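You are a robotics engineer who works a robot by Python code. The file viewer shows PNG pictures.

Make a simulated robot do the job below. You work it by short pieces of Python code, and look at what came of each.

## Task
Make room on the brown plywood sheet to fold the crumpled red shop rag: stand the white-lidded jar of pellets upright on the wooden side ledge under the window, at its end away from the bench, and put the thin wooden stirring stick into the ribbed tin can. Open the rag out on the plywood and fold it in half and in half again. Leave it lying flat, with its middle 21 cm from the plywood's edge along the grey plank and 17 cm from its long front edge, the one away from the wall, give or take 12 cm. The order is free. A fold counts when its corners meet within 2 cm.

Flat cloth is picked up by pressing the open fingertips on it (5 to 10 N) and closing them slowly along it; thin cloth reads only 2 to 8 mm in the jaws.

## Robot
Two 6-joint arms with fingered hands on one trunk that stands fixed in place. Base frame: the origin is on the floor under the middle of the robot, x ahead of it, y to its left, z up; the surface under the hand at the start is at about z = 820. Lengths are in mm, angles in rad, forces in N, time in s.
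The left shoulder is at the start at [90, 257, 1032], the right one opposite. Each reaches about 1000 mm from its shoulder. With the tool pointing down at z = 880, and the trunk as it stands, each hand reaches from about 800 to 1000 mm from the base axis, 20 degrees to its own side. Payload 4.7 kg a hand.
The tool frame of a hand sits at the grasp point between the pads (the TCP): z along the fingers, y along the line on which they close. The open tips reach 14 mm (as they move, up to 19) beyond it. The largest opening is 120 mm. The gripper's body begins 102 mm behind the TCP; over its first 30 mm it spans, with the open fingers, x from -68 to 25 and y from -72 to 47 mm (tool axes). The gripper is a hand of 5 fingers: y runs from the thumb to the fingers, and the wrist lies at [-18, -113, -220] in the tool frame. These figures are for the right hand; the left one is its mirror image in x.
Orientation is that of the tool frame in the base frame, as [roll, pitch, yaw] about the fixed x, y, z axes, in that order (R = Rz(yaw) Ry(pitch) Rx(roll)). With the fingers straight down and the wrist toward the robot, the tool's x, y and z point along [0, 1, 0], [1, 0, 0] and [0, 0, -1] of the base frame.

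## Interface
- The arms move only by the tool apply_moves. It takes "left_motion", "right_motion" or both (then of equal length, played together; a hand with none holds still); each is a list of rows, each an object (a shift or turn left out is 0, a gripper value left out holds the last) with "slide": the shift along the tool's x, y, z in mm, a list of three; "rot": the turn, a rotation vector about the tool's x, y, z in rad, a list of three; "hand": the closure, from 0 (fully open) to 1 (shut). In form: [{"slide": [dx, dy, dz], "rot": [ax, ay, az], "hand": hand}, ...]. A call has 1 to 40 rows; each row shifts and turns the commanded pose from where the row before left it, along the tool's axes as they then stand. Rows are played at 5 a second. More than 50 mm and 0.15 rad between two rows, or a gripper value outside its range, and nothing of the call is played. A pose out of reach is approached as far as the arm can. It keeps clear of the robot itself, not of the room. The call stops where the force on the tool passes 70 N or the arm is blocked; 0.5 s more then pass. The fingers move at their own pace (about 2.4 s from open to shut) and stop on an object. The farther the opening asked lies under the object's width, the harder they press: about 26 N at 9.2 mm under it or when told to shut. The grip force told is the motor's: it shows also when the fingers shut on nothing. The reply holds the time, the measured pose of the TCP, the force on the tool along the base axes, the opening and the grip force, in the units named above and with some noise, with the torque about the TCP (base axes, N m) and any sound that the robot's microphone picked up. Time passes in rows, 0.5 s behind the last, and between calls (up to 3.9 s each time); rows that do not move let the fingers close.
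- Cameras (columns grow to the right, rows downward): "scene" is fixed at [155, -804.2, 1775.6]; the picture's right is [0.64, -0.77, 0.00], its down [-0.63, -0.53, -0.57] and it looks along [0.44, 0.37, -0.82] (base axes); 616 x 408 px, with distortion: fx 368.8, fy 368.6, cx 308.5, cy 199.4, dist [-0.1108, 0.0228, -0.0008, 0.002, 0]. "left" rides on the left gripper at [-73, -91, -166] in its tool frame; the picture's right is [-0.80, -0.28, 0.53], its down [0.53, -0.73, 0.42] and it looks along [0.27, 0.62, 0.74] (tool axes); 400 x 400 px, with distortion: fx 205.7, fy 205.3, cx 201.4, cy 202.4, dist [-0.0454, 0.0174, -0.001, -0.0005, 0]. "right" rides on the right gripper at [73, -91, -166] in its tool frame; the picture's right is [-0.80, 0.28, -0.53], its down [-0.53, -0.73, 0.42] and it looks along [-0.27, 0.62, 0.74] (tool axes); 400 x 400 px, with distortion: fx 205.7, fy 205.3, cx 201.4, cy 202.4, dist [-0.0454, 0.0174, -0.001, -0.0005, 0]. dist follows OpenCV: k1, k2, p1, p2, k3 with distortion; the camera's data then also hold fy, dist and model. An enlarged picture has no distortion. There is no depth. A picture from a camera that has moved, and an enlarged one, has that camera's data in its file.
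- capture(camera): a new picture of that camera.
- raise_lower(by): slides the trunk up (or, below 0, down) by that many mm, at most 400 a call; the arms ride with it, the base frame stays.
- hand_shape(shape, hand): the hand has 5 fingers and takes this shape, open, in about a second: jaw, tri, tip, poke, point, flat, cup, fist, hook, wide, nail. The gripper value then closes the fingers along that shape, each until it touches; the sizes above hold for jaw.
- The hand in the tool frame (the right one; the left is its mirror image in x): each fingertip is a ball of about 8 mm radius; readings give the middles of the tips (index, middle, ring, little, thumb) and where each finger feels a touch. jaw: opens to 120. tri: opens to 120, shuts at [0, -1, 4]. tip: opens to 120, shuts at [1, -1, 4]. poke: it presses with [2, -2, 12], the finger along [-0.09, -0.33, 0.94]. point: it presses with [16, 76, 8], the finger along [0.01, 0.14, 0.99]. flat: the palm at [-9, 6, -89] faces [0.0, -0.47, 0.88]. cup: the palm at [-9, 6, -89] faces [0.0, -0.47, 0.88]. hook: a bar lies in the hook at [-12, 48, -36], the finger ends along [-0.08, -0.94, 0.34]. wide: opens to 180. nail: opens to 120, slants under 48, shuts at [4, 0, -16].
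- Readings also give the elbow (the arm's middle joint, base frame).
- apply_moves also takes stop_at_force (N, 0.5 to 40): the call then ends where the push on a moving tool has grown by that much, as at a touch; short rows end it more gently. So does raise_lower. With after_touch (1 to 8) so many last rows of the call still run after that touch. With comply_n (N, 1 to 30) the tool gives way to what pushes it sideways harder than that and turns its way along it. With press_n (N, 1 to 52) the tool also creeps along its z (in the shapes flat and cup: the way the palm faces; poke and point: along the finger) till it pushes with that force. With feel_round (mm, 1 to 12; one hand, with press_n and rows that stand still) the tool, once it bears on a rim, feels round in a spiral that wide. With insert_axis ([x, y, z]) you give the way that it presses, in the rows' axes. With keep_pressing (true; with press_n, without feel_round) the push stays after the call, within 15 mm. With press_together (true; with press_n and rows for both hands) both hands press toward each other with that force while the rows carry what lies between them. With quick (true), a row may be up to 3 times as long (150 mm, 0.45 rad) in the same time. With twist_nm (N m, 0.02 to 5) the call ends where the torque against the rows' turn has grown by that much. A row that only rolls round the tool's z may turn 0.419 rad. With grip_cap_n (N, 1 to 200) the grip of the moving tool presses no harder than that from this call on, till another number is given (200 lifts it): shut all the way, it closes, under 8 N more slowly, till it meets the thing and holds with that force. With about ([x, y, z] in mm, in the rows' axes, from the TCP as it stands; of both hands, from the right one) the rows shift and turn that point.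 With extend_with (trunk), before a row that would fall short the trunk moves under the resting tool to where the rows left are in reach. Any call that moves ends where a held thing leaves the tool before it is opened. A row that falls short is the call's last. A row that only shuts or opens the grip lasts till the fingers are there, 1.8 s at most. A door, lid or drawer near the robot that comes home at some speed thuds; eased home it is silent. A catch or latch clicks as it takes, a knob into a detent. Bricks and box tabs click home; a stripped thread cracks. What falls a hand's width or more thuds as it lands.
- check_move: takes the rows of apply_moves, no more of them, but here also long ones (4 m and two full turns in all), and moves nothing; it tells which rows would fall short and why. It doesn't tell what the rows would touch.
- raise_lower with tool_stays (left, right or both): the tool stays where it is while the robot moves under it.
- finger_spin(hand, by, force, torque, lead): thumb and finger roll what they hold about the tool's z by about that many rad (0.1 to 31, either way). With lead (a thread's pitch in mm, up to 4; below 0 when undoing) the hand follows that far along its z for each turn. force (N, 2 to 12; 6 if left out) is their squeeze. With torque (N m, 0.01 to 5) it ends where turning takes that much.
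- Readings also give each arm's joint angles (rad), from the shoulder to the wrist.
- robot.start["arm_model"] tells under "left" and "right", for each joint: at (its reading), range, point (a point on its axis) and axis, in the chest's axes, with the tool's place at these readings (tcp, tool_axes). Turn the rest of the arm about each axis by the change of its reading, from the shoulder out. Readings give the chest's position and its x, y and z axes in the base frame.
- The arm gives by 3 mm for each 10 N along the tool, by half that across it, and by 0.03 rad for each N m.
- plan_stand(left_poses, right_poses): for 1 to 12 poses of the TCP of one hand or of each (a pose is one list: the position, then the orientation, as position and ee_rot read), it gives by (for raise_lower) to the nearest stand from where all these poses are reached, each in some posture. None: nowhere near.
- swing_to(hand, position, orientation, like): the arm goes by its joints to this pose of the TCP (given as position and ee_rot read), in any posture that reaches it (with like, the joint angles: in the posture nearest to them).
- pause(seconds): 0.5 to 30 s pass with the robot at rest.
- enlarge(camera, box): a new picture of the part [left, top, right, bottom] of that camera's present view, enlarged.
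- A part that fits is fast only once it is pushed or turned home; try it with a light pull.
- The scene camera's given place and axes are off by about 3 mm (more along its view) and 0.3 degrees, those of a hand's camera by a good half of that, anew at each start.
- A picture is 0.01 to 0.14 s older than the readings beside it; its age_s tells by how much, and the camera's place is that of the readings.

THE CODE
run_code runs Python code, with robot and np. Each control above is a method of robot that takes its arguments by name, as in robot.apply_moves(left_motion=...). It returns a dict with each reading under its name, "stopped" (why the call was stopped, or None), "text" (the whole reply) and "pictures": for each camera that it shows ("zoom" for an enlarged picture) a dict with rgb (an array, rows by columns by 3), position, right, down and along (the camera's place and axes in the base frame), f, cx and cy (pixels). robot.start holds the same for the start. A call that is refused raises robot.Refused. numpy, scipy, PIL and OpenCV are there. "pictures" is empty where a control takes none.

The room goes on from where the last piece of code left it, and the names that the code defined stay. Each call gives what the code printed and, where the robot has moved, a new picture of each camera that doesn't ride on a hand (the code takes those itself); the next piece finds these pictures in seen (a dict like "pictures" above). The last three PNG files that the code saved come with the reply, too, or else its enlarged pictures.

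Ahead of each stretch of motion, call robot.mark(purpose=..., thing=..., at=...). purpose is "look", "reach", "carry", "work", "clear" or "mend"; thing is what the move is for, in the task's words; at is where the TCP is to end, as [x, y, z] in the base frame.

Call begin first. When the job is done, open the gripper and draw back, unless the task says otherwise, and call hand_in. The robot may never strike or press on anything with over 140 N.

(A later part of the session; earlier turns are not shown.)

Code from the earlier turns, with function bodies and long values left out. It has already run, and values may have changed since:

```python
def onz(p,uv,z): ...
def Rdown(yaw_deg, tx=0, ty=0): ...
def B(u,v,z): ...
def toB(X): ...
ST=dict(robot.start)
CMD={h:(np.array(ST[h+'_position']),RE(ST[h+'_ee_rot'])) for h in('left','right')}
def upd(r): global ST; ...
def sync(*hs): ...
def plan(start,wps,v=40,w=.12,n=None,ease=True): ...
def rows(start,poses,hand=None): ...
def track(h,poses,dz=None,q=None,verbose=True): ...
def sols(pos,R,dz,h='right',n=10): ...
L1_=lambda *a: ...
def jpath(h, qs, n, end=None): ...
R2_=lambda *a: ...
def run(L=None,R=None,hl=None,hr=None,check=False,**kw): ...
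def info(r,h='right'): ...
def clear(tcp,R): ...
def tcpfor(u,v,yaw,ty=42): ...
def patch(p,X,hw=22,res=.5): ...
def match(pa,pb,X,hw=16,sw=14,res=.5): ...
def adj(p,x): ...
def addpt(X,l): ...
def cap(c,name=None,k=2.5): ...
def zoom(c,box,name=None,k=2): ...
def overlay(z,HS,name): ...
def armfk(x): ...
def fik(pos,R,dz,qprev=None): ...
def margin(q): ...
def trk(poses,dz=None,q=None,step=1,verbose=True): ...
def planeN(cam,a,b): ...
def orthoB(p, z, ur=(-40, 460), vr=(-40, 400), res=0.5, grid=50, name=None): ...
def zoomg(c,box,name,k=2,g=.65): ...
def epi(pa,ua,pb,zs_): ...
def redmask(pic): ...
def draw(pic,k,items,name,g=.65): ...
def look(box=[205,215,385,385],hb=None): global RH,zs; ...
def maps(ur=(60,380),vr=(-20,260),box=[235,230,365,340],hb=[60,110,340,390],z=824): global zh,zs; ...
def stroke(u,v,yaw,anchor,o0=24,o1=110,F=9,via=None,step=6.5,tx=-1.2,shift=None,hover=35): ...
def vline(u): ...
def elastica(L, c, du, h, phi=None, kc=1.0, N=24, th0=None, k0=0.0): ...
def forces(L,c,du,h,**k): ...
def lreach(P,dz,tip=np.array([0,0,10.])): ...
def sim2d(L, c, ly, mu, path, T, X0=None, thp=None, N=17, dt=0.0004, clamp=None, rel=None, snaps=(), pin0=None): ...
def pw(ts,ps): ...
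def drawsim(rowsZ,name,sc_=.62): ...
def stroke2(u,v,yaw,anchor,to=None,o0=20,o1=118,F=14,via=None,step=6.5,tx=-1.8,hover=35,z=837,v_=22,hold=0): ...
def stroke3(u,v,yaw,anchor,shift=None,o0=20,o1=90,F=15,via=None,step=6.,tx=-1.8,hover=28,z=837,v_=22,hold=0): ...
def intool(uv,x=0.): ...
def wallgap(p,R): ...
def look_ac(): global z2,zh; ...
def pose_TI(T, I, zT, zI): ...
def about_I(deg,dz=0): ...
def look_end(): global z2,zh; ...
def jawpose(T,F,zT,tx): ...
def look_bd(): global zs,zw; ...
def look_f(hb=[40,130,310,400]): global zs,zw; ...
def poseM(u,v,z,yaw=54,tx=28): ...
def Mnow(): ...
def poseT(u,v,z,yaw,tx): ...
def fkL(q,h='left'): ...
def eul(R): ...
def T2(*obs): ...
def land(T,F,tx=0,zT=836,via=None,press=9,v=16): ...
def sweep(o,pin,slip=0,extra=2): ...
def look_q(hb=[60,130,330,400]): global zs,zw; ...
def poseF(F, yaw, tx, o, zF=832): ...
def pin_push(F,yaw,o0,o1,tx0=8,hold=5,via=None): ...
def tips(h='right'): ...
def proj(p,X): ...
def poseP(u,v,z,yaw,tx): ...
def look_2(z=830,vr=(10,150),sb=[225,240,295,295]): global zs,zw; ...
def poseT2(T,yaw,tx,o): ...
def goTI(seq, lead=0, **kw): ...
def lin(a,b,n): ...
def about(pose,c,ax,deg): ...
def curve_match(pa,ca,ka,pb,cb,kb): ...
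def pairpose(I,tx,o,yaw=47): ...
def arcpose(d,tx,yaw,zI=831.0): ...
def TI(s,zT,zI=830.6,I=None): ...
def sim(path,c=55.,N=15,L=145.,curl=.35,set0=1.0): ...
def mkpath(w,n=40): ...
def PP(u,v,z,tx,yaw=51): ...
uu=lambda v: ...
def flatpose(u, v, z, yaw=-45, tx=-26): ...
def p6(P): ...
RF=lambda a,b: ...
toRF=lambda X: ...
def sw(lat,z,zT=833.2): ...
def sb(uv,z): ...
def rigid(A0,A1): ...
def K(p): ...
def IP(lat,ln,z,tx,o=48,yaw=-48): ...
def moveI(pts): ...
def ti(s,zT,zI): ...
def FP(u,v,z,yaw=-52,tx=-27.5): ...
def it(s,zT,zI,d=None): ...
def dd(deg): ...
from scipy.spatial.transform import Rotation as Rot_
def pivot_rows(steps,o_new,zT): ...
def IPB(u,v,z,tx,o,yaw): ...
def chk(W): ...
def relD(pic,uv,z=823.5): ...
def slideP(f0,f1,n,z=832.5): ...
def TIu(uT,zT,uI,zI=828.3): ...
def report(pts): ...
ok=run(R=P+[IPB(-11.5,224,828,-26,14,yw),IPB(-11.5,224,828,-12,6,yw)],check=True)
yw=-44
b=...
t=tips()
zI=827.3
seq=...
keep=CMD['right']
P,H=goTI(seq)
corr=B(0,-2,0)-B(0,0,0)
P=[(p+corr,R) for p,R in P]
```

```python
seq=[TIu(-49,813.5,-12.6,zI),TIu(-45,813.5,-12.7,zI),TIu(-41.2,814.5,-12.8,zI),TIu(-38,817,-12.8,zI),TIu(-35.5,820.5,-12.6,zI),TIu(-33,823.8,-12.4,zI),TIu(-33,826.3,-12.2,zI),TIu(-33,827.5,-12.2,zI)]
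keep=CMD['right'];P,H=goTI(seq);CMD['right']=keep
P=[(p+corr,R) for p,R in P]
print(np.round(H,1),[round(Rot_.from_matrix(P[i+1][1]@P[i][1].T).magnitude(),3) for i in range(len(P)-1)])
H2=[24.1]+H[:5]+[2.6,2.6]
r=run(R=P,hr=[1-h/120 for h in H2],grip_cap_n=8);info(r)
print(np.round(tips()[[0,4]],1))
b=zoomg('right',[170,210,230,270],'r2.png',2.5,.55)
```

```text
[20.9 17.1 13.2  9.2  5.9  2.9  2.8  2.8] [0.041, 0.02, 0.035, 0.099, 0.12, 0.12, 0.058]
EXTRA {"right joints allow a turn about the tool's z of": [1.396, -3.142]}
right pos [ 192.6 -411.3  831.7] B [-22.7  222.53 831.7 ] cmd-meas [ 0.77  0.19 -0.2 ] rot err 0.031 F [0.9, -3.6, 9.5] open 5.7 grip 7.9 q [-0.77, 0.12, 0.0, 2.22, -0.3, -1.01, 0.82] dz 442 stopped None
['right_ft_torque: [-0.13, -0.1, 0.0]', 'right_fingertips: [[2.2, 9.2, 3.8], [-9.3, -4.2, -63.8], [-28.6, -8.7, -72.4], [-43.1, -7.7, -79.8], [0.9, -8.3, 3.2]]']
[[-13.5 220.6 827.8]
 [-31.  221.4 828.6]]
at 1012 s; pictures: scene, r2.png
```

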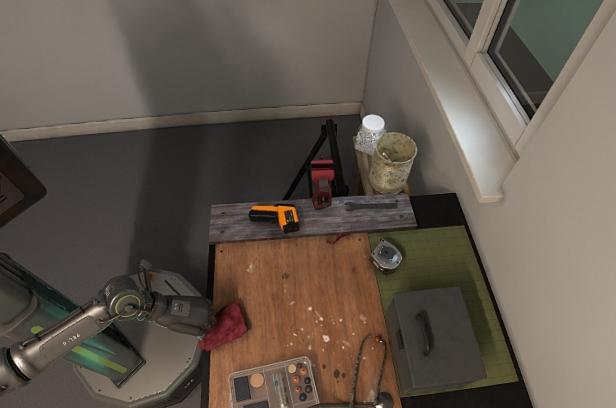

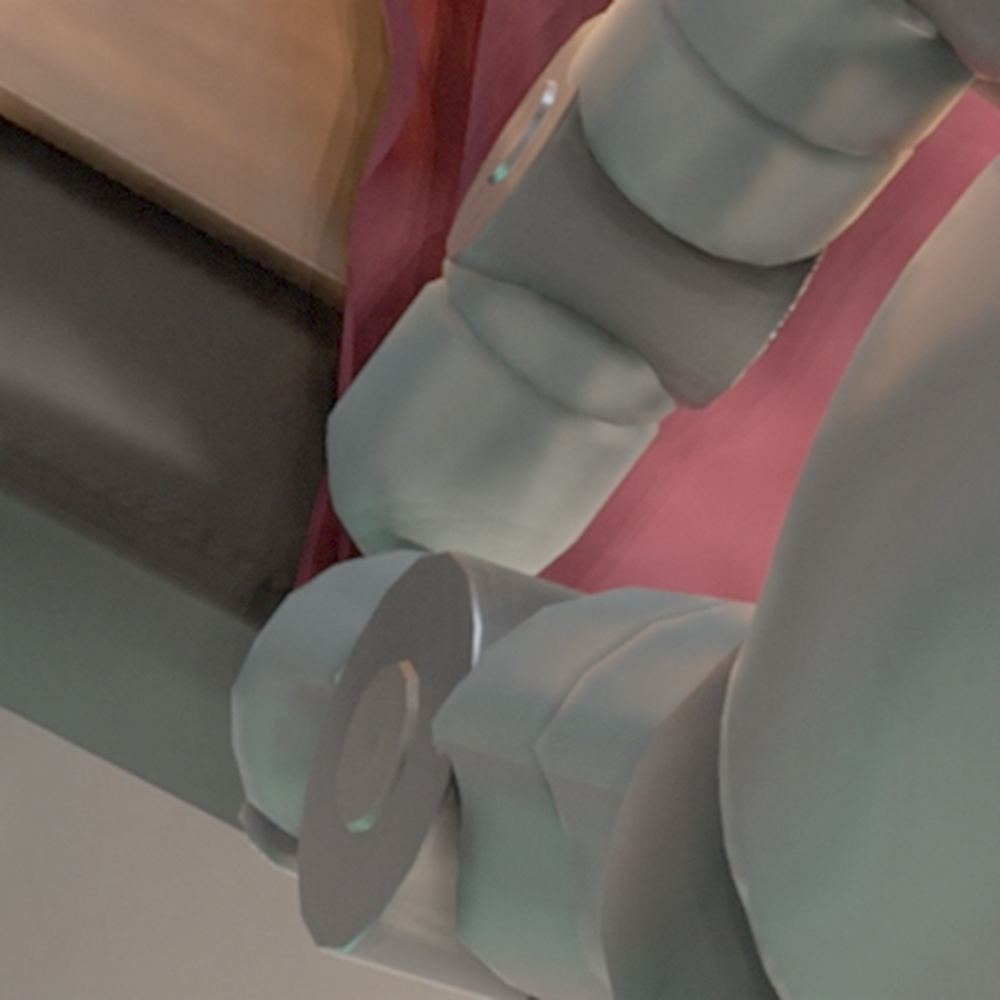

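```python
r=upd(robot.pause(seconds=10))
print(r['t'],ST['right_opening'],ST['right_grasp_force'],ST['right_mean force'],np.round(tips()[[0,4]],1).tolist())
t=tips();I0=t[0].copy();dT=(t[4][:2]-t[0][:2]);dT/=-dT[0];uI=I0[0];zT=t[4][2]
seq=[TIu(uI-25,zT,uI,827.5),TIu(uI-29.5,zT,uI,827.5),TIu(uI-34,zT,uI,827.5),TIu(uI-39,zT,uI,827.5)]
keep=CMD['right'];P,H=goTI(seq);CMD['right']=keep
print(np.round(H,1),[np.round(toB(p),1) for p,_ in P])
H2=[H[0]]+H
r=run(R=P+[P[-1]],hr=[1-h/120 for h in H2],grip_cap_n=200);info(r)
print(np.round(tips()[[0,4]],1))
b=zoomg('right',[170,210,230,270],'r2.png',2.5,.55)
```

```text
1021.5 0.4 0.4 [1.8, -1.59, 10.82] [[-14.3, 220.0, 827.4], [-33.2, 222.2, 828.1]]
[ 7.2 11.7 16.2 21.3] [array([-25.7, 222.6, 832.3]), array([-27.9, 222.9, 832.3]), array([-30.2, 223.1, 832.3]), array([-32.7, 223.4, 832.3])]
EXTRA {"right joints allow a turn about the tool's z of": [1.396, -3.142]}
right pos [ 185.7 -403.8  833.1] B [-32.88 222.1  833.1 ] cmd-meas [-0.81 -1.05 -0.83] rot err 0.030 F [1.5, 1.8, 6.6] open 24.4 grip 0.2 q [-0.79, 0.1, 0.0, 2.23, -0.29, -1.01, 0.8] dz 442 stopped None
['right_ft_torque: [-0.1, -0.09, 0.0]', 'right_fingertips: [[0.2, 18.6, 4.2], [-9.3, -2.8, -55.7], [-29.6, -8.3, -65.9], [-42.8, -8.8, -74.2], [-0.8, -21.0, 4.2]]']
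[[-14.4 222.5 828.6]
 [-54.  222.4 829.3]]
at 1023 s; pictures: scene, r2.png
```

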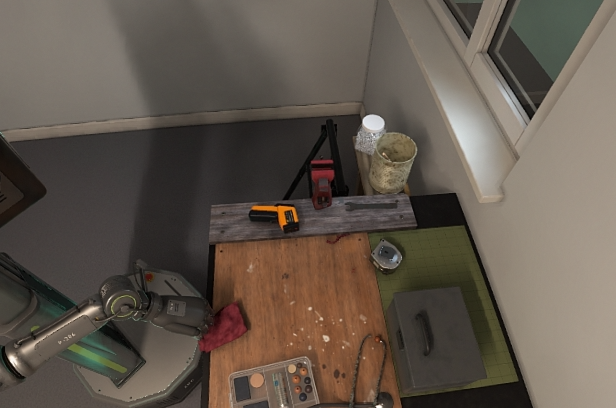

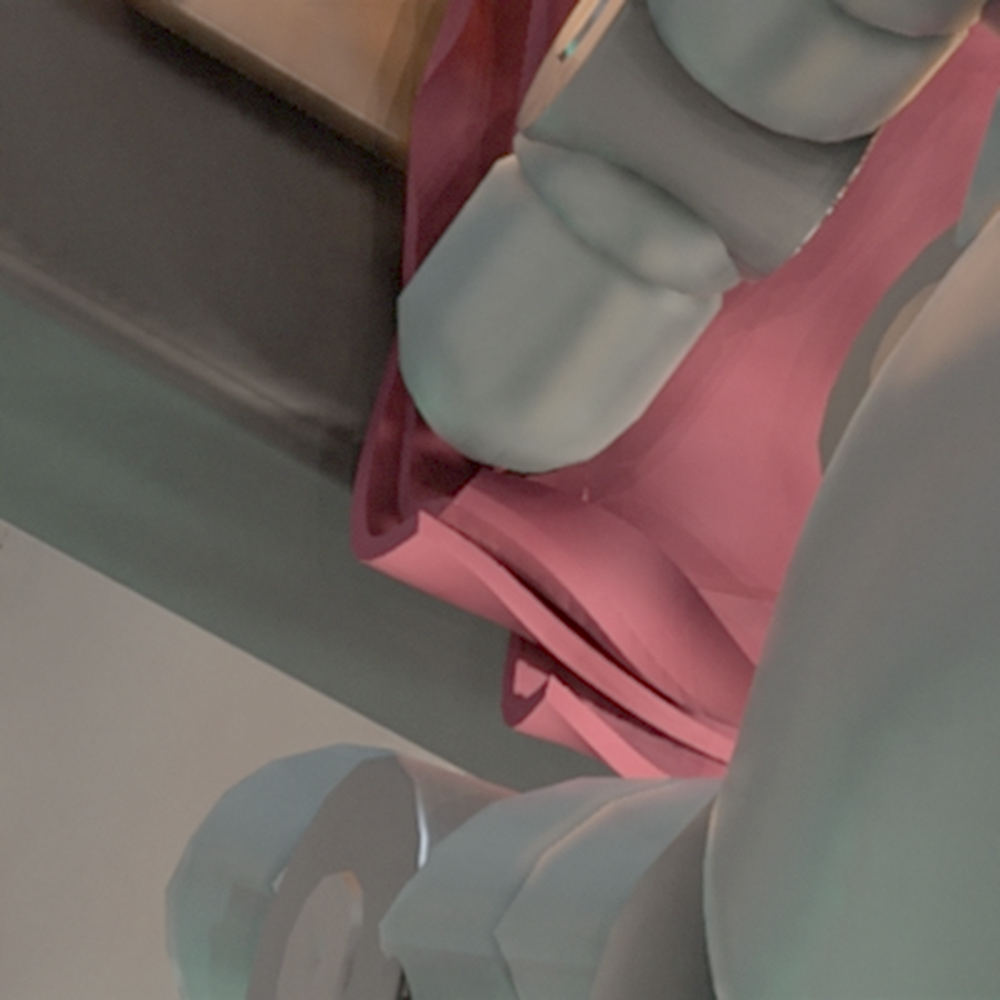

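```python
sync('right');p0,R0=CMD['right']
P=[(p0+[0,0,5],R0),(p0+[0,0,14],R0),(p0+[0,0,25],R0),IPB(-8,222,863,-2,30,-43),IPB(2,223,869,-2,42,-42)]
robot.mark(purpose='mend',thing='red shop rag',at=list(map(float,IPB(70,228,834,22,42,-39)[0])))
if run(R=P,check=True):
    r=run(R=P,hr=[1-h/120 for h in (22,22,22,42,42)]);info(r)
    print(np.round(tips()[[0,4]],1))
    b1=zoomg('right',[165,230,215,280],'r2.png',2.5,.55)
    s=zoomg('scene',[180,295,270,365],'s1.png',2,.6)
```

```text
every row is in reach
EXTRA {"right joints allow a turn about the tool's z of": [1.396, -3.142]}
right pos [ 183.4 -409.7  868. ] B [-30.33 227.9  868.  ] cmd-meas [ 4.1  -0.06  4.97] rot err 0.012 F [0.0, 0.6, -0.8] open 42.0 grip 0.1 q [-0.84, 0.16, 0.0, 2.32, -0.24, -0.98, 0.76] dz 441 stopped None
['right_ft_torque: [0.01, 0.01, -0.02]', 'right_fingertips: [[0.2, 28.7, 4.9], [-9.3, -2.8, -55.7], [-29.6, -8.3, -65.9], [-42.8, -8.8, -74.2], [0.1, -29.8, 3.6]]']
[[ -1.6 226.2 863.8]
 [-60.  229.3 863.7]]
at 1025 s; pictures: scene, r2.png, s1.png
```

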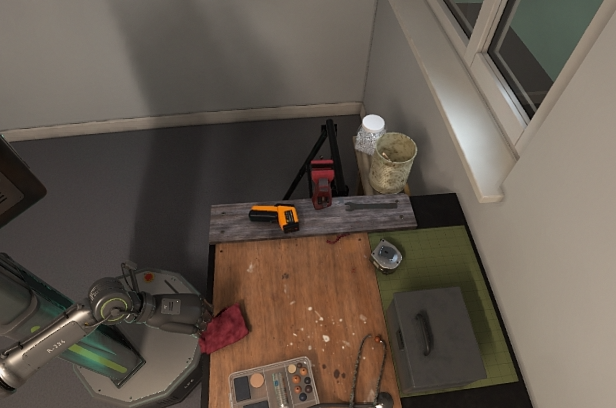

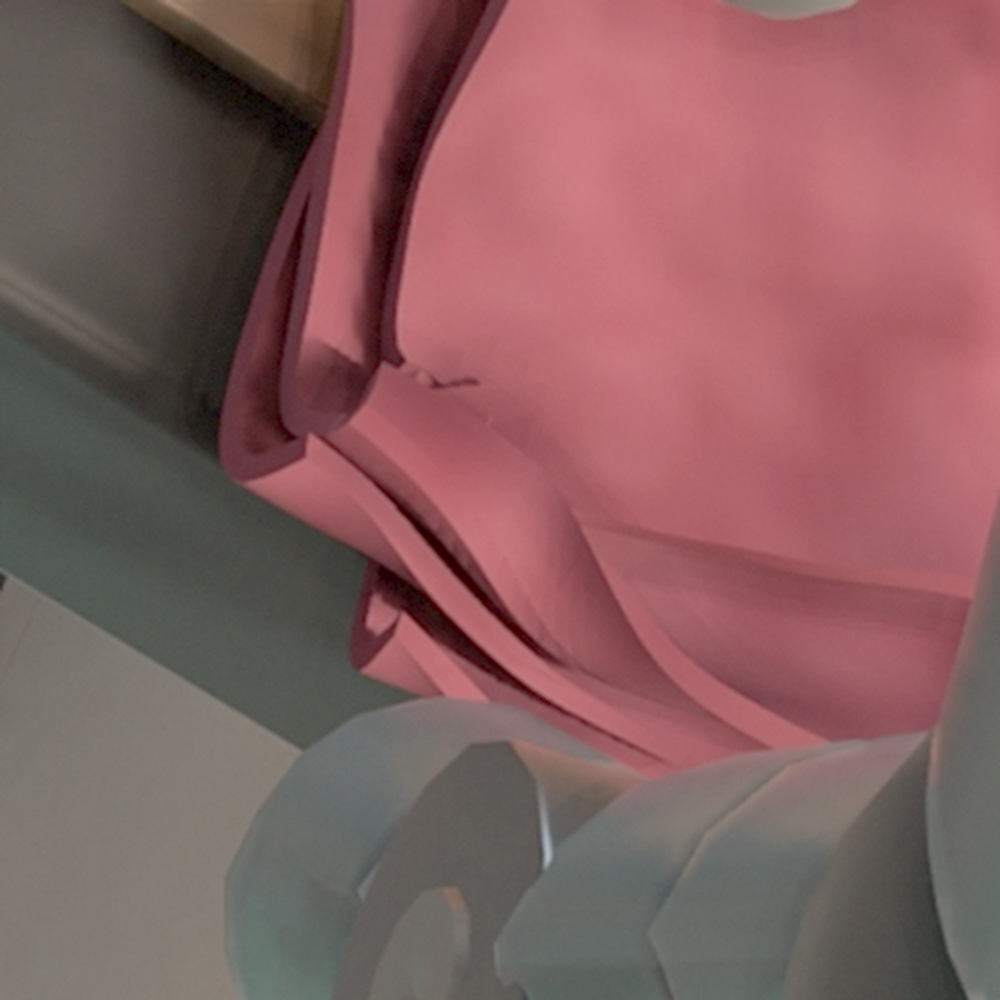

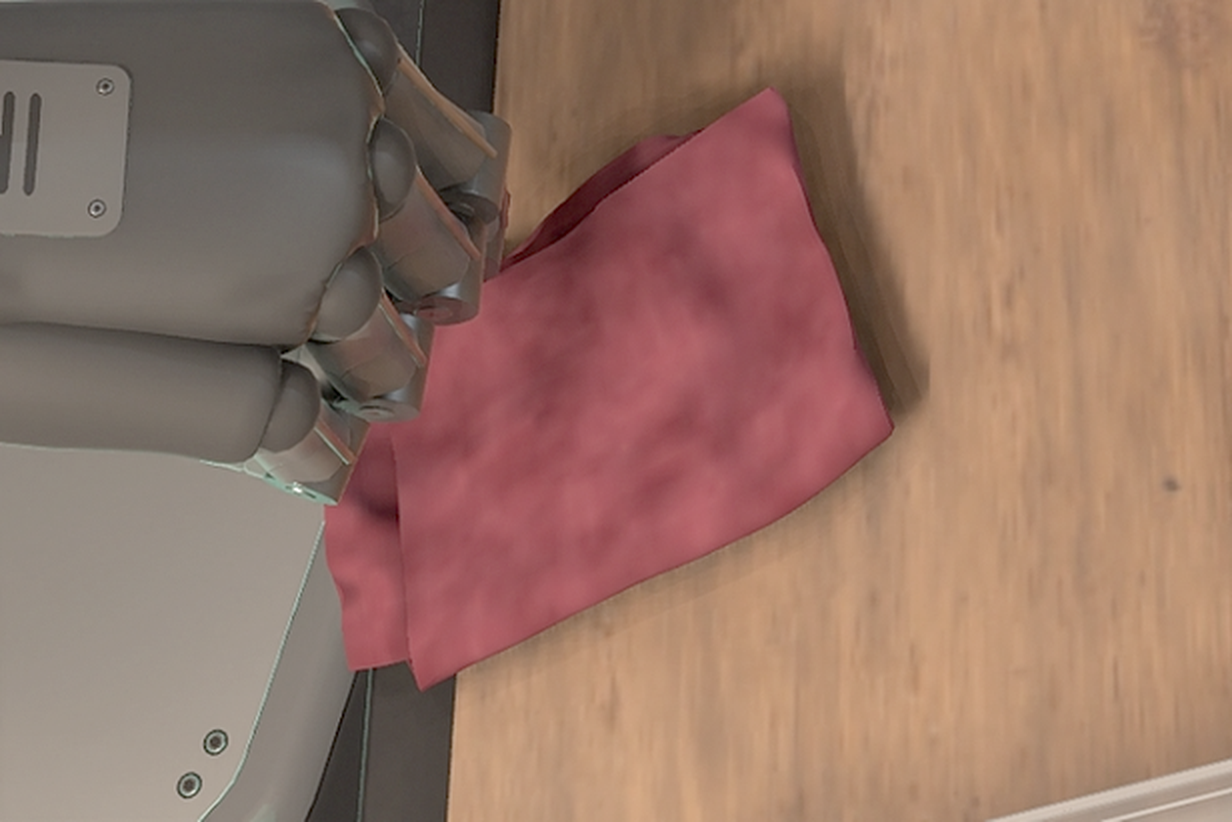

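```python
up=IPB(68,231,858,22,42,-39)
P=plan(CMD['right'],[IPB(38,228,870,10,42,-40),up],v=20,w=.09)
if run(R=P,check=True):
    r=run(R=P);info(r)
    print(np.round(tips()[[0,4]],1))
    b2=zoomg('right',[128,272,164,308],'r2.png',2.5,.45)
```

```text
every row is in reach
EXTRA {"right joints allow a turn about the tool's z of": [0.698, -2.618]}
right pos [ 228.6 -466.6  870. ] B [ 41.86 236.17 870.  ] cmd-meas [2.17 0.7  3.61] rot err 0.007 F [-0.1, 0.1, 0.1] open 42.1 grip 0.1 q [-0.55, 0.67, 0.0, 2.21, 0.4, -1.4, 0.92] dz 442 stopped None
['right_ft_torque: [0.03, -0.01, 0.01]', 'right_fingertips: [[0.2, 28.7, 4.9], [-9.3, -2.8, -55.7], [-29.6, -8.3, -65.9], [-42.8, -8.8, -74.2], [0.1, -29.8, 3.6]]']
[[ 66.4 233.4 854.5]
 [ 13.1 239.1 878. ]]
at 1027 s; pictures: scene, r2.png
```

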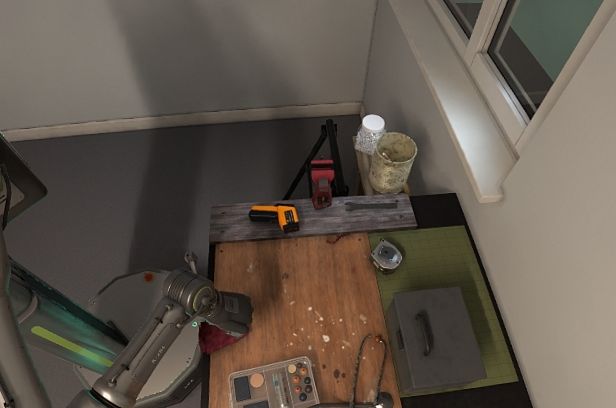

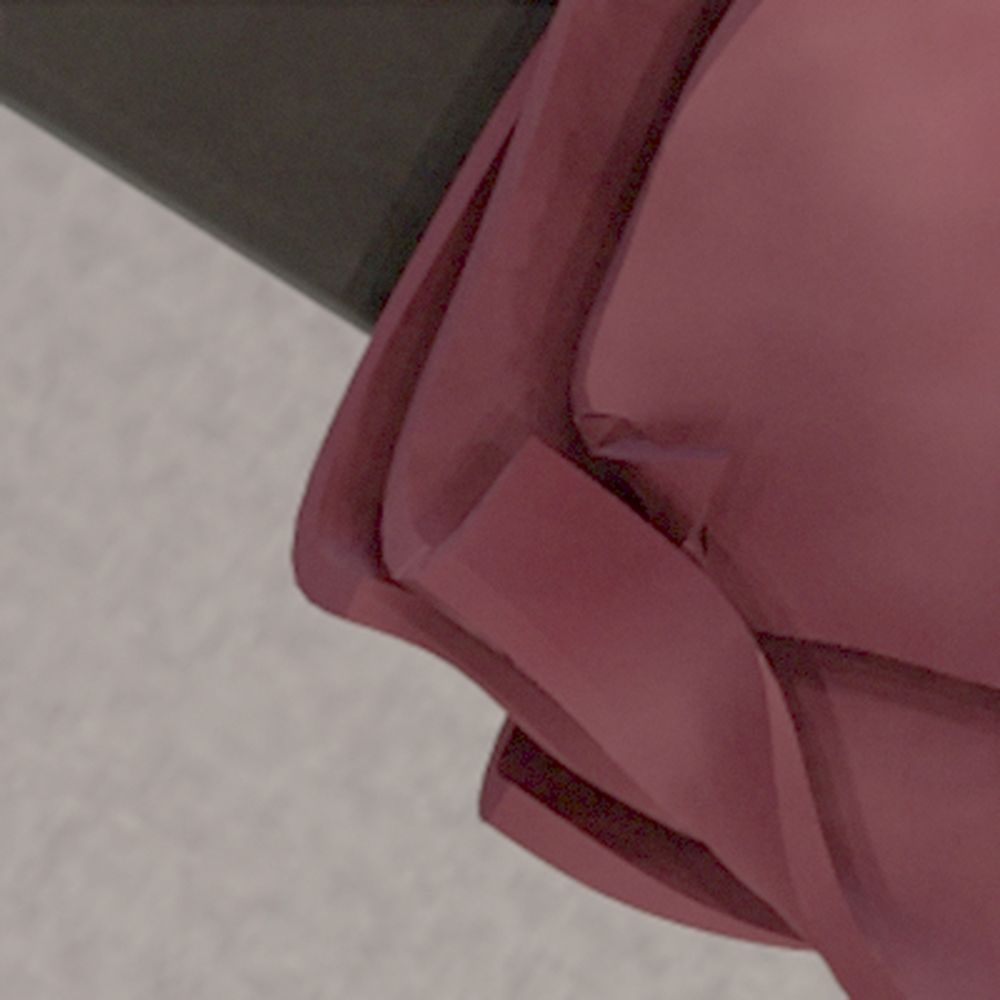

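```python
pts={}
for n,u1,u2 in [('C',(484,383),(728,460)),('A',(383,363),(532,436)),('B',(308,440),(358,595)),('D',(402,615),(495,792))]:
    X,e=T2((b1,u1,2.5),(b2,u2,2.5));pts[n]=X;print(n,X,e)
report(pts)
```

```text
C [-17.7 235.8 827.8] [0.1, 0.1]
A [-20.6 228.8 828.7] [0.3, 0.3]
B [-28.1 226.  830.6] [0.2, 0.2]
D [-32.2 236.4 826.6] [0.4, 0.4]
C A plan 7.6 3D 7.6
C B plan 14.3 3D 14.6
C D plan 14.5 3D 14.6
A B plan 8.0 3D 8.2
A D plan 13.9 3D 14.0
B D plan 11.2 3D 11.9
at 1027 s; pictures: none, as the robot has not moved
```

```python
P=[IPB(68,231,z,22,42,-39) for z in (851,843,837,833.5,832)]
Ia=np.array([68,231.]);Ib=np.array([196,210.])
n=16;fs=np.linspace(0,1,n+1)[1:];fs=0.6*(0.5-0.5*np.cos(np.pi*fs))+0.4*fs
Q=[IPB(*(Ia+(Ib-Ia)*f),832,22,42,-39-25*np.clip((f-.2)/.8,0,1)) for f in fs]
if run(R=P+Q,check=True):
    robot.mark(purpose='carry',thing='red shop rag',at=list(map(float,Q[-1][0])))
    r=run(R=P+Q[:7]);info(r)
    print(np.round(tips()[[0,4]],1))
    a=zoomg('right',[90,160,290,360],'r1.png',2.5,.55)
```

```text
every row is in reach
EXTRA {"right joints allow a turn about the tool's z of": [0.698, -2.793]}
right pos [ 275.  -494.8  847.6] B [ 94.61 223.3  847.6 ] cmd-meas [ 1.62 -0.36  0.01] rot err 0.001 F [-4.1, 4.2, 15.7] open 40.8 grip 0.0 q [-0.44, 0.67, 0.0, 2.05, 0.41, -1.39, 0.99] dz 441 stopped None
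['right_ft_torque: [-0.15, -0.15, 0.0]', 'right_fingertips: [[0.5, 27.3, 4.3], [-9.3, -2.8, -55.7], [-29.6, -8.3, -65.9], [-42.8, -8.8, -74.2], [-1.0, -31.2, 3.3]]']
[[118.3 223.1 833.4]
 [ 64.4 223.9 856.2]]
at 1030 s; pictures: scene, r1.png
```

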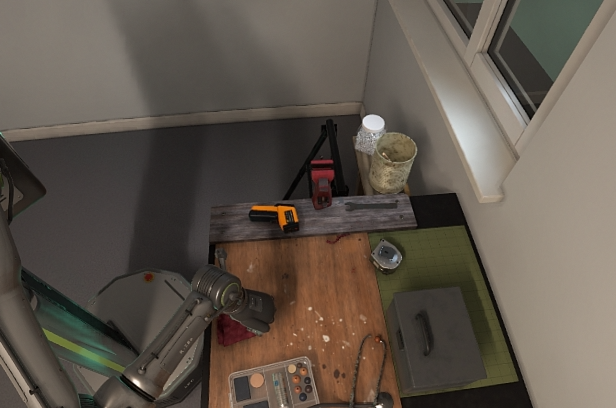

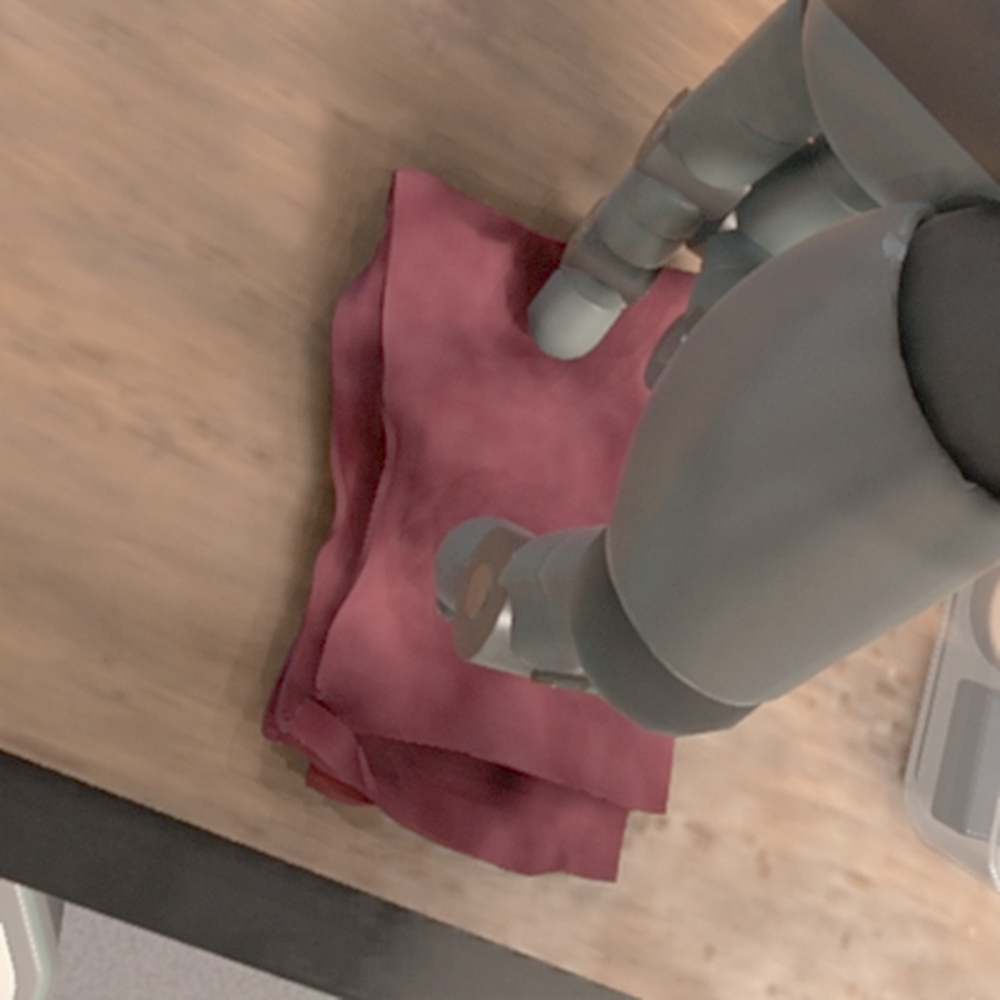

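```python
Q2=[(p+[0,0,2.0],R) for p,R in Q[7:]]
pe,Re=Q2[-1]
r=run(R=Q2);info(r)
print(np.round(tips()[[0,4]],1))
sync('right');p0,R0=CMD['right']
tgt=(B(80,128,905),Rdown(-52,tx=-8))
P=[(p0+[0,0,z],R0) for z in (4,12,24)]
P+=plan(P[-1],[(B(140,180,895),Rdown(-58,tx=8)),tgt],v=25,w=.1)
robot.mark(purpose='clear',thing='red shop rag',at=list(map(float,tgt[0])))
if run(R=P,check=True):
    r=run(R=P,hr=[1-42/120]*3+[1-100/120]*(len(P)-3))
    a=zoomg('right',[130,130,290,290],'r1.png',2.5,.6)
    s=zoomg('scene',[243,283,315,343],'s1.png',2,.6)
```

```text
EXTRA {"right joints allow a turn about the tool's z of": [0.698, -2.967]}
right pos [ 341.1 -533.8  850.1] B [168.93 204.14 850.1 ] cmd-meas [ 3.46 -0.77 -0.49] rot err 0.008 F [-3.3, 2.3, 12.7] open 44.6 grip 0.1 q [-0.28, 0.7, 0.0, 1.91, 0.43, -1.49, 1.26] dz 440 stopped None
['right_ft_torque: [-0.24, -0.07, -0.05]', 'right_fingertips: [[-0.3, 32.4, 4.9], [-9.3, -2.8, -55.7], [-29.6, -8.3, -65.9], [-42.8, -8.8, -74.2], [-1.0, -31.2, 3.3]]']
[[195.6 213.7 833.6]
 [140.  195.2 858.6]]
every row is in reach
EXTRA {"right joints allow a turn about the tool's z of": [1.047, -3.142]}
right pos [ 333.5 -418.9  899.4] B [ 82.31 128.27 899.4 ] cmd-meas [-1.44  1.82  5.6 ] rot err 0.012 F [0.2, 0.0, -0.2] open 99.8 grip 0.1 q [-0.45, 0.08, 0.0, 2.28, -0.46, -1.32, 0.84] dz 441 stopped None
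at 1036 s; pictures: scene, r1.png, s1.png
```

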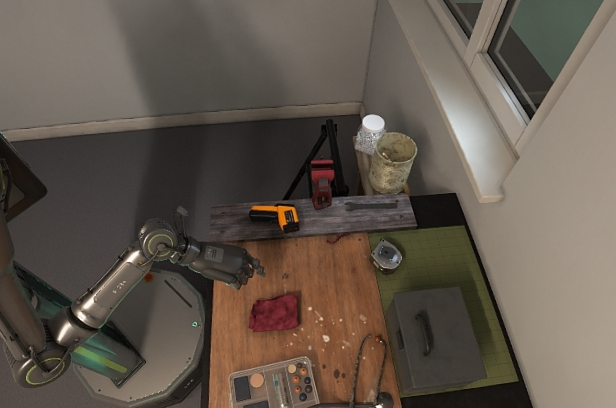

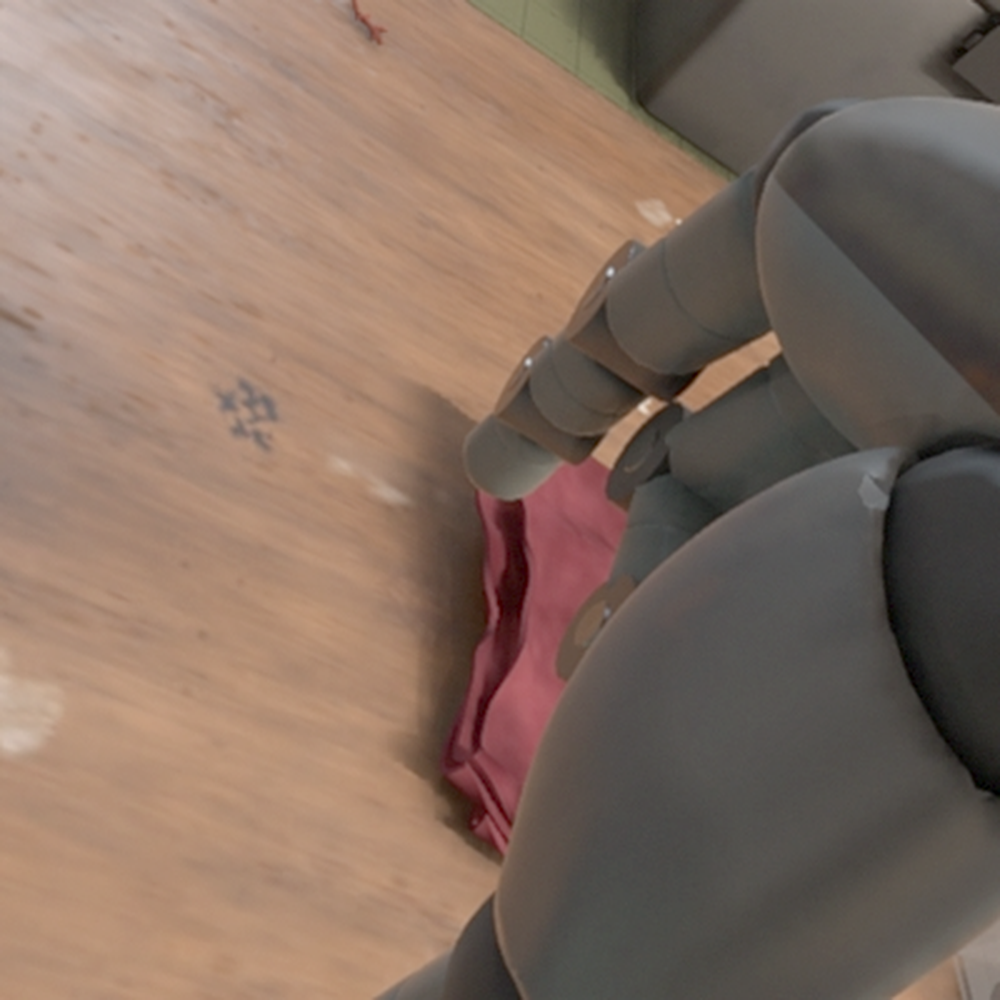

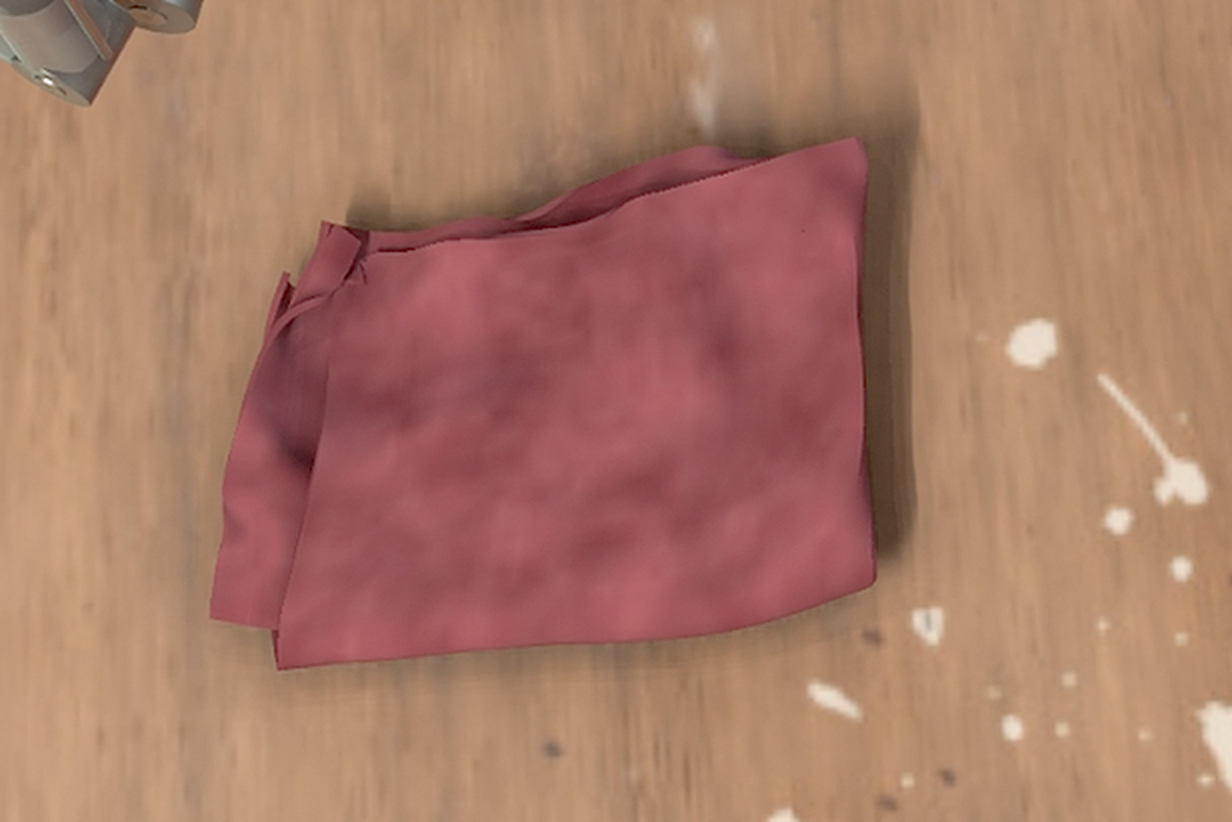

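```python
b=zoomg('right',[194,243,220,269],'r2.png',2.5,.5)
s2=zoomg('scene',[248,292,269,309],'s2.png',2,.5)
```

```text
at 1036 s; pictures: r2.png, s2.png
```

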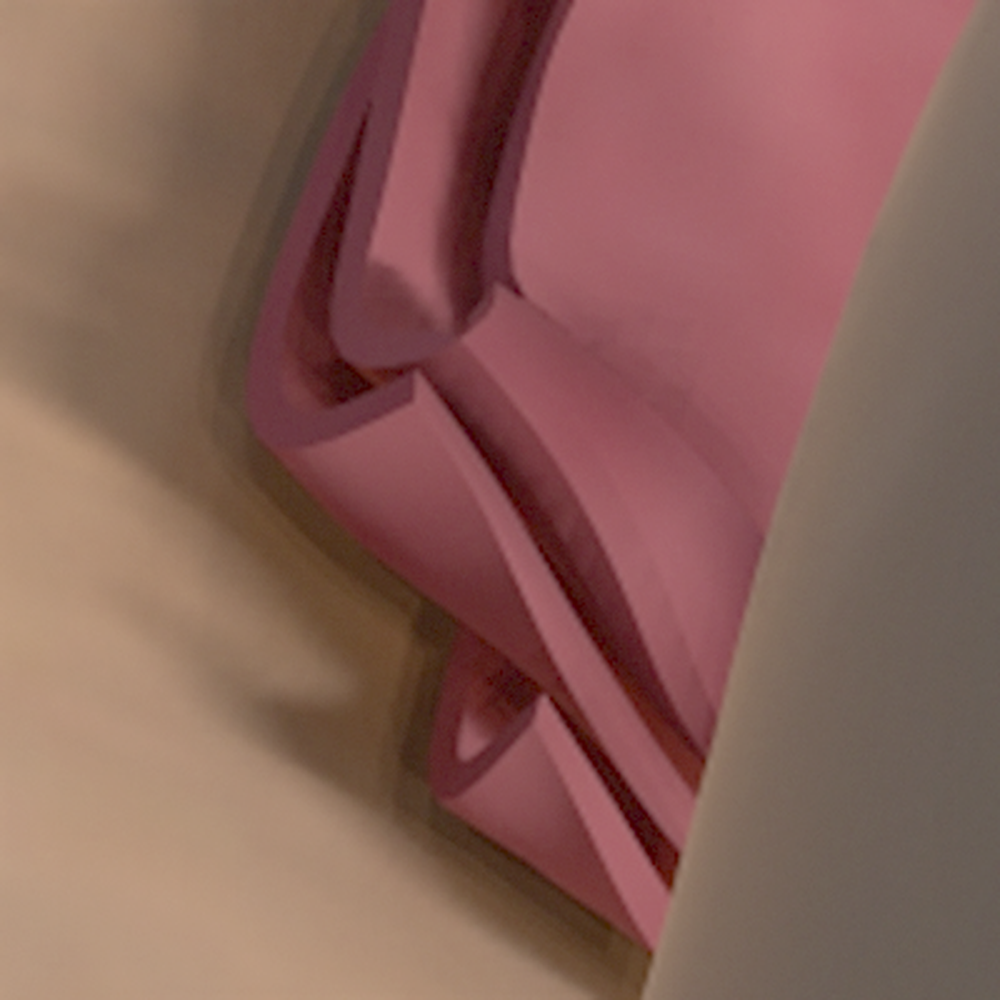

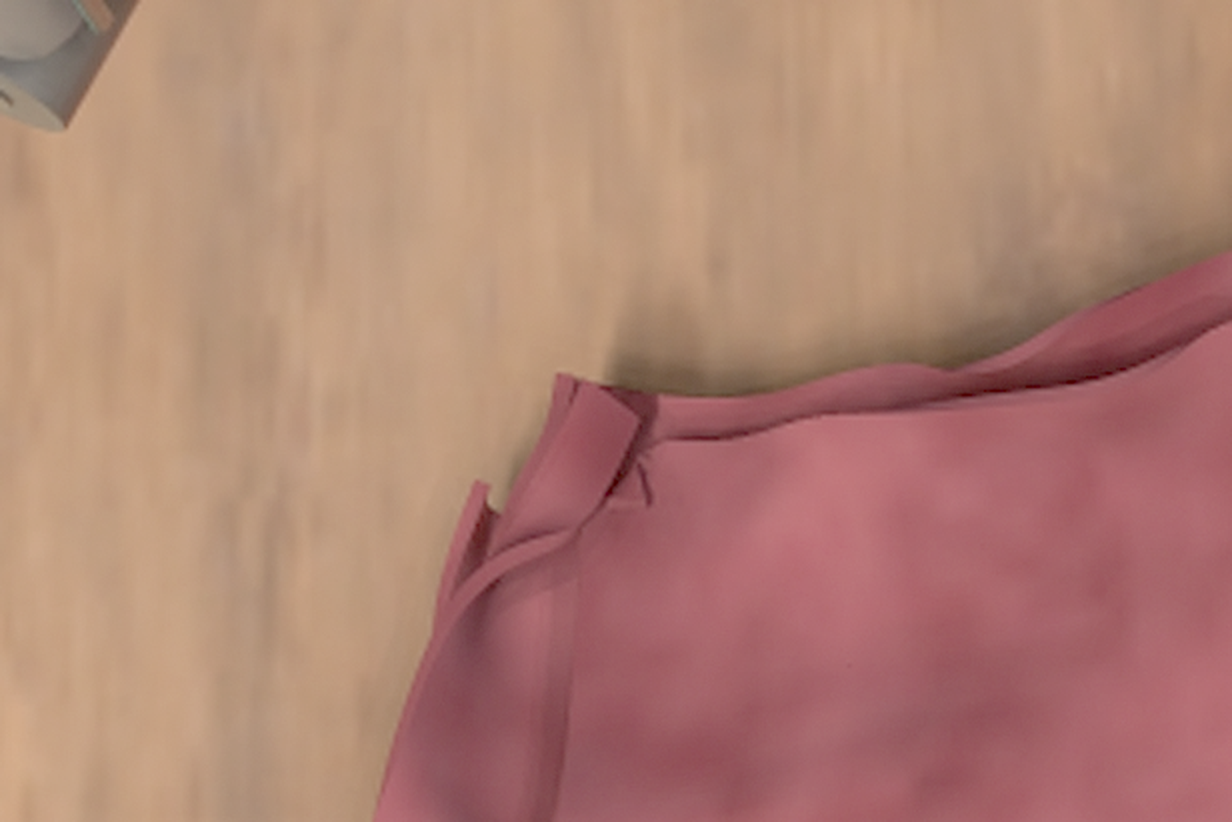

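```python
pts={}
for n,u1,u2 in [('A',(498,283),(640,420)),('B',(416,385),(565,375)),('D',(540,705),(481,483))]:
    X,e=T2((b,u1,2.5),(s2,u2,2));pts[n]=X;print(n,X,e)
for z in (833,836,839):
    pts['C']=np.round(toB(onz(s2,np.array((650,505))/2,z)),1);print('C',pts['C'])
    if z==836: report(pts)
ol=[np.round(toB(onz(s,np.array(uv)/2,z)),1) for uv,z in [((322,222),837),((858,138),845),((876,580),830),((277,669),828),((210,618),830)]]
print(ol,np.mean(ol[:4],0))
```

```text
A [124.1 180.1 833.4] [0.3, 0.3]
B [117.4 175.9 835.4] [0.2, 0.2]
D [109.2 184.4 832.4] [0.2, 0.2]
C [125.2 188.  833. ]
C [125.5 189.1 836. ]
A B plan 7.9 3D 8.2
A D plan 15.5 3D 15.5
A C plan 9.1 3D 9.5
B D plan 11.8 3D 12.2
B C plan 15.5 3D 15.5
D C plan 17.0 3D 17.3
C [125.8 190.2 839. ]
[array([117. , 176.4, 837. ]), array([224.6, 171.6, 845. ]), array([221.9, 253.9, 830. ]), array([107. , 259.9, 828. ]), array([ 94.4, 249.8, 830. ])] [167.62 215.45 835.  ]
at 1036 s; pictures: none, as the robot has not moved
```

```python
sync('right')
tgt=(B(95,170,975),Rdown(-62,tx=-6))
P=plan(CMD['right'],[tgt],v=22,w=.09)
robot.mark(purpose='clear',thing='red shop rag',at=list(map(float,tgt[0])))
if run(R=P,check=True):
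    r=run(R=P,hr=[0]*len(P))
    a=zoomg('right',[130,170,290,330],'r1.png',2.5,.6)
    s=zoomg('scene',[243,283,315,343],'s1.png',2,.6)
```

```text
every row is in reach
EXTRA {"right joints allow a turn about the tool's z of": [0.349, -3.316]}
right pos [ 311.5 -458.   974.2] B [ 94.4  171.47 974.2 ] cmd-meas [1.47 0.62 0.8 ] rot err 0.003 F [-0.3, 0.2, 0.0] open 113.6 grip 0.1 q [-0.39, 0.29, 0.0, 2.48, -0.38, -1.73, 1.0] dz 441 stopped None
at 1039 s; pictures: scene, r1.png, s1.png
```

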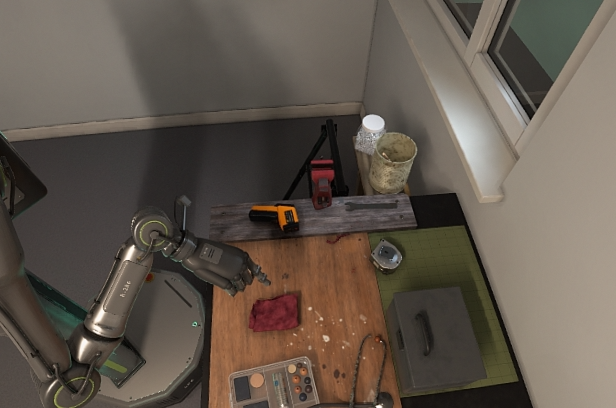

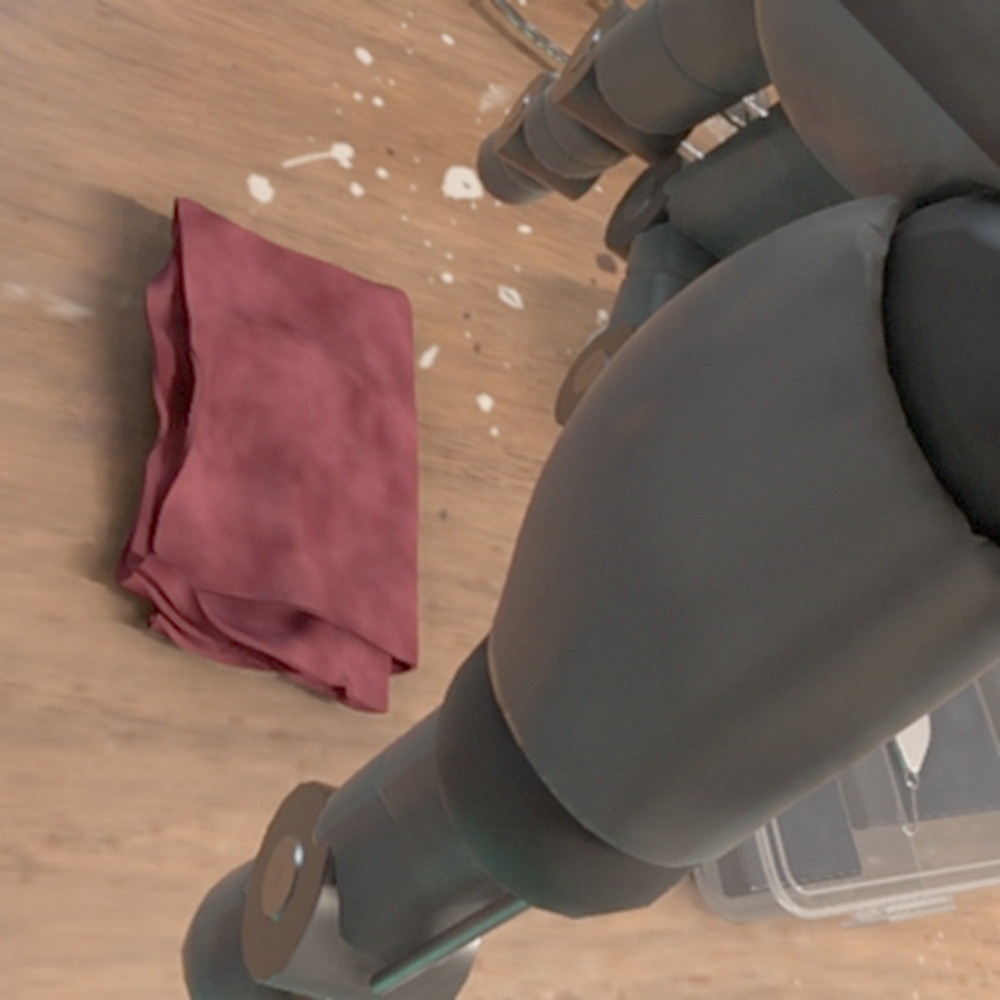

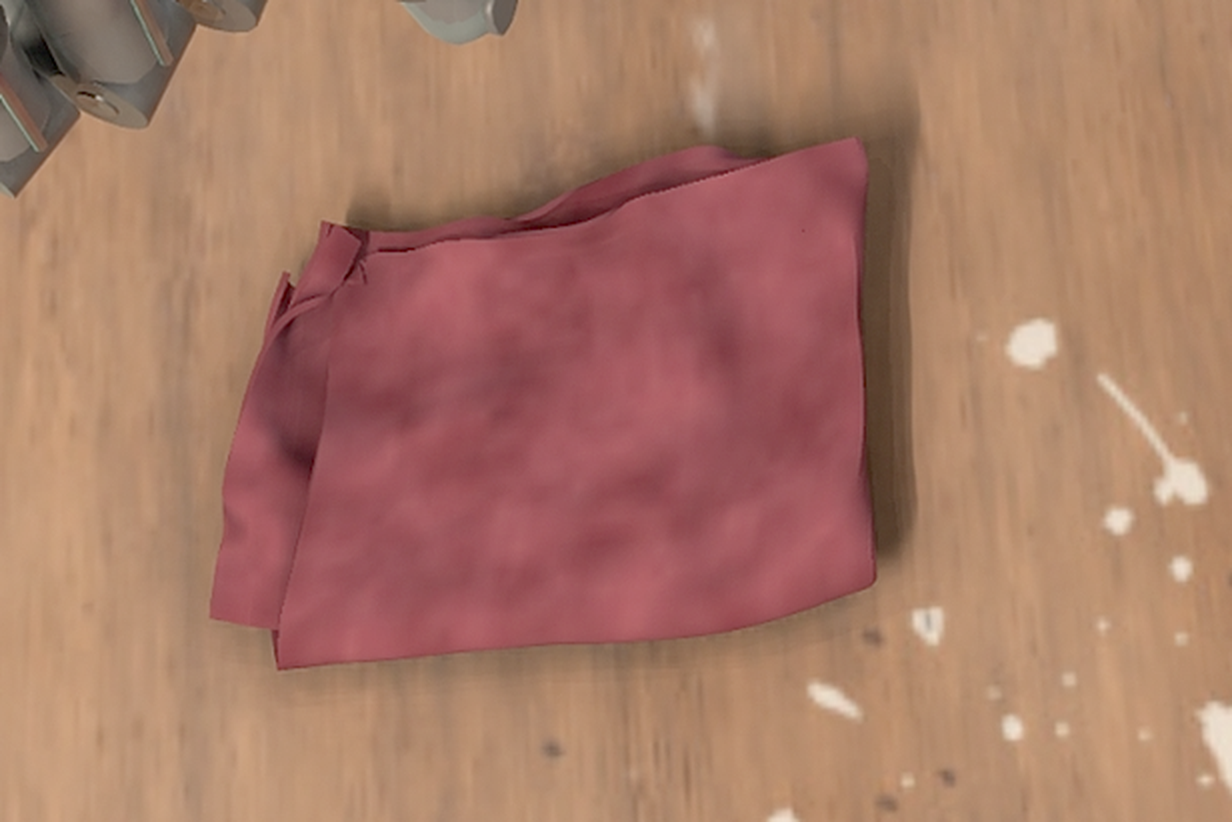

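```python
print('HR',T2((a,(178,198),2.5),(s,(858,138),2)))
print('crL',T2((a,(417,667),2.5),(s,(277,669),2)))
def projp(pic,X):
    d=X-pic['position'];return np.array([pic['cx']+pic['f']*(d@pic['right'])/(d@pic['along']),pic['cy']+pic['f']*(d@pic['down'])/(d@pic['along'])])
def dpoly(p,poly):
    poly=np.array(poly,float);best=1e9
    for i in range(len(poly)-1):
        u,w=poly[i],poly[i+1];t=np.clip((p-u)@(w-u)/((w-u)@(w-u)),0,1);best=min(best,np.linalg.norm(u+t*(w-u)-p))
    return best
def edgez(sp,poly):
    for uv in sp:
        zs=np.arange(822,865,.5);ds=[dpoly(projp(a,onz(s,np.array(uv)/2,z))*2.5,poly) for z in zs];i=int(np.argmin(ds))
        print(np.round(toB(onz(s,np.array(uv)/2,zs[i])),0),round(ds[i],1),end='; ')
    print()
edgez([(867,175),(858,260),(861,350),(864,440),(873,510)],[(178,198),(200,205),(250,232),(300,254),(350,272),(402,290)])
edgez([(780,156),(700,181),(640,198),(590,222),(520,235),(440,241),(385,252)],[(178,198),(181,250),(186,300),(190,345),(196,375),(192,420),(185,460),(166,500),(155,545)])
b=zoomg('right',[140,195,180,235],'r2.png',2.5,.5)
```

```text
HR (array([224.1, 172.1, 845.2]), [0.7, 0.7])
crL (array([107.4, 261.2, 832.6]), [0.2, 0.2])
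[226. 178. 842.] 0.4; [223. 195. 842.] 0.2; [222. 212. 840.] 0.2; [222. 230. 840.] 0.2; [222. 243. 838.] 0.2; 
[209. 174. 846.] 0.4; [193. 178. 846.] 0.6; [181. 180. 846.] 0.7; [171. 184. 844.] 0.1; [157. 185. 843.] 0.3; [141. 183. 839.] 0.4; [129. 183. 834.] 0.1;
at 1041 s; pictures: r2.png
```

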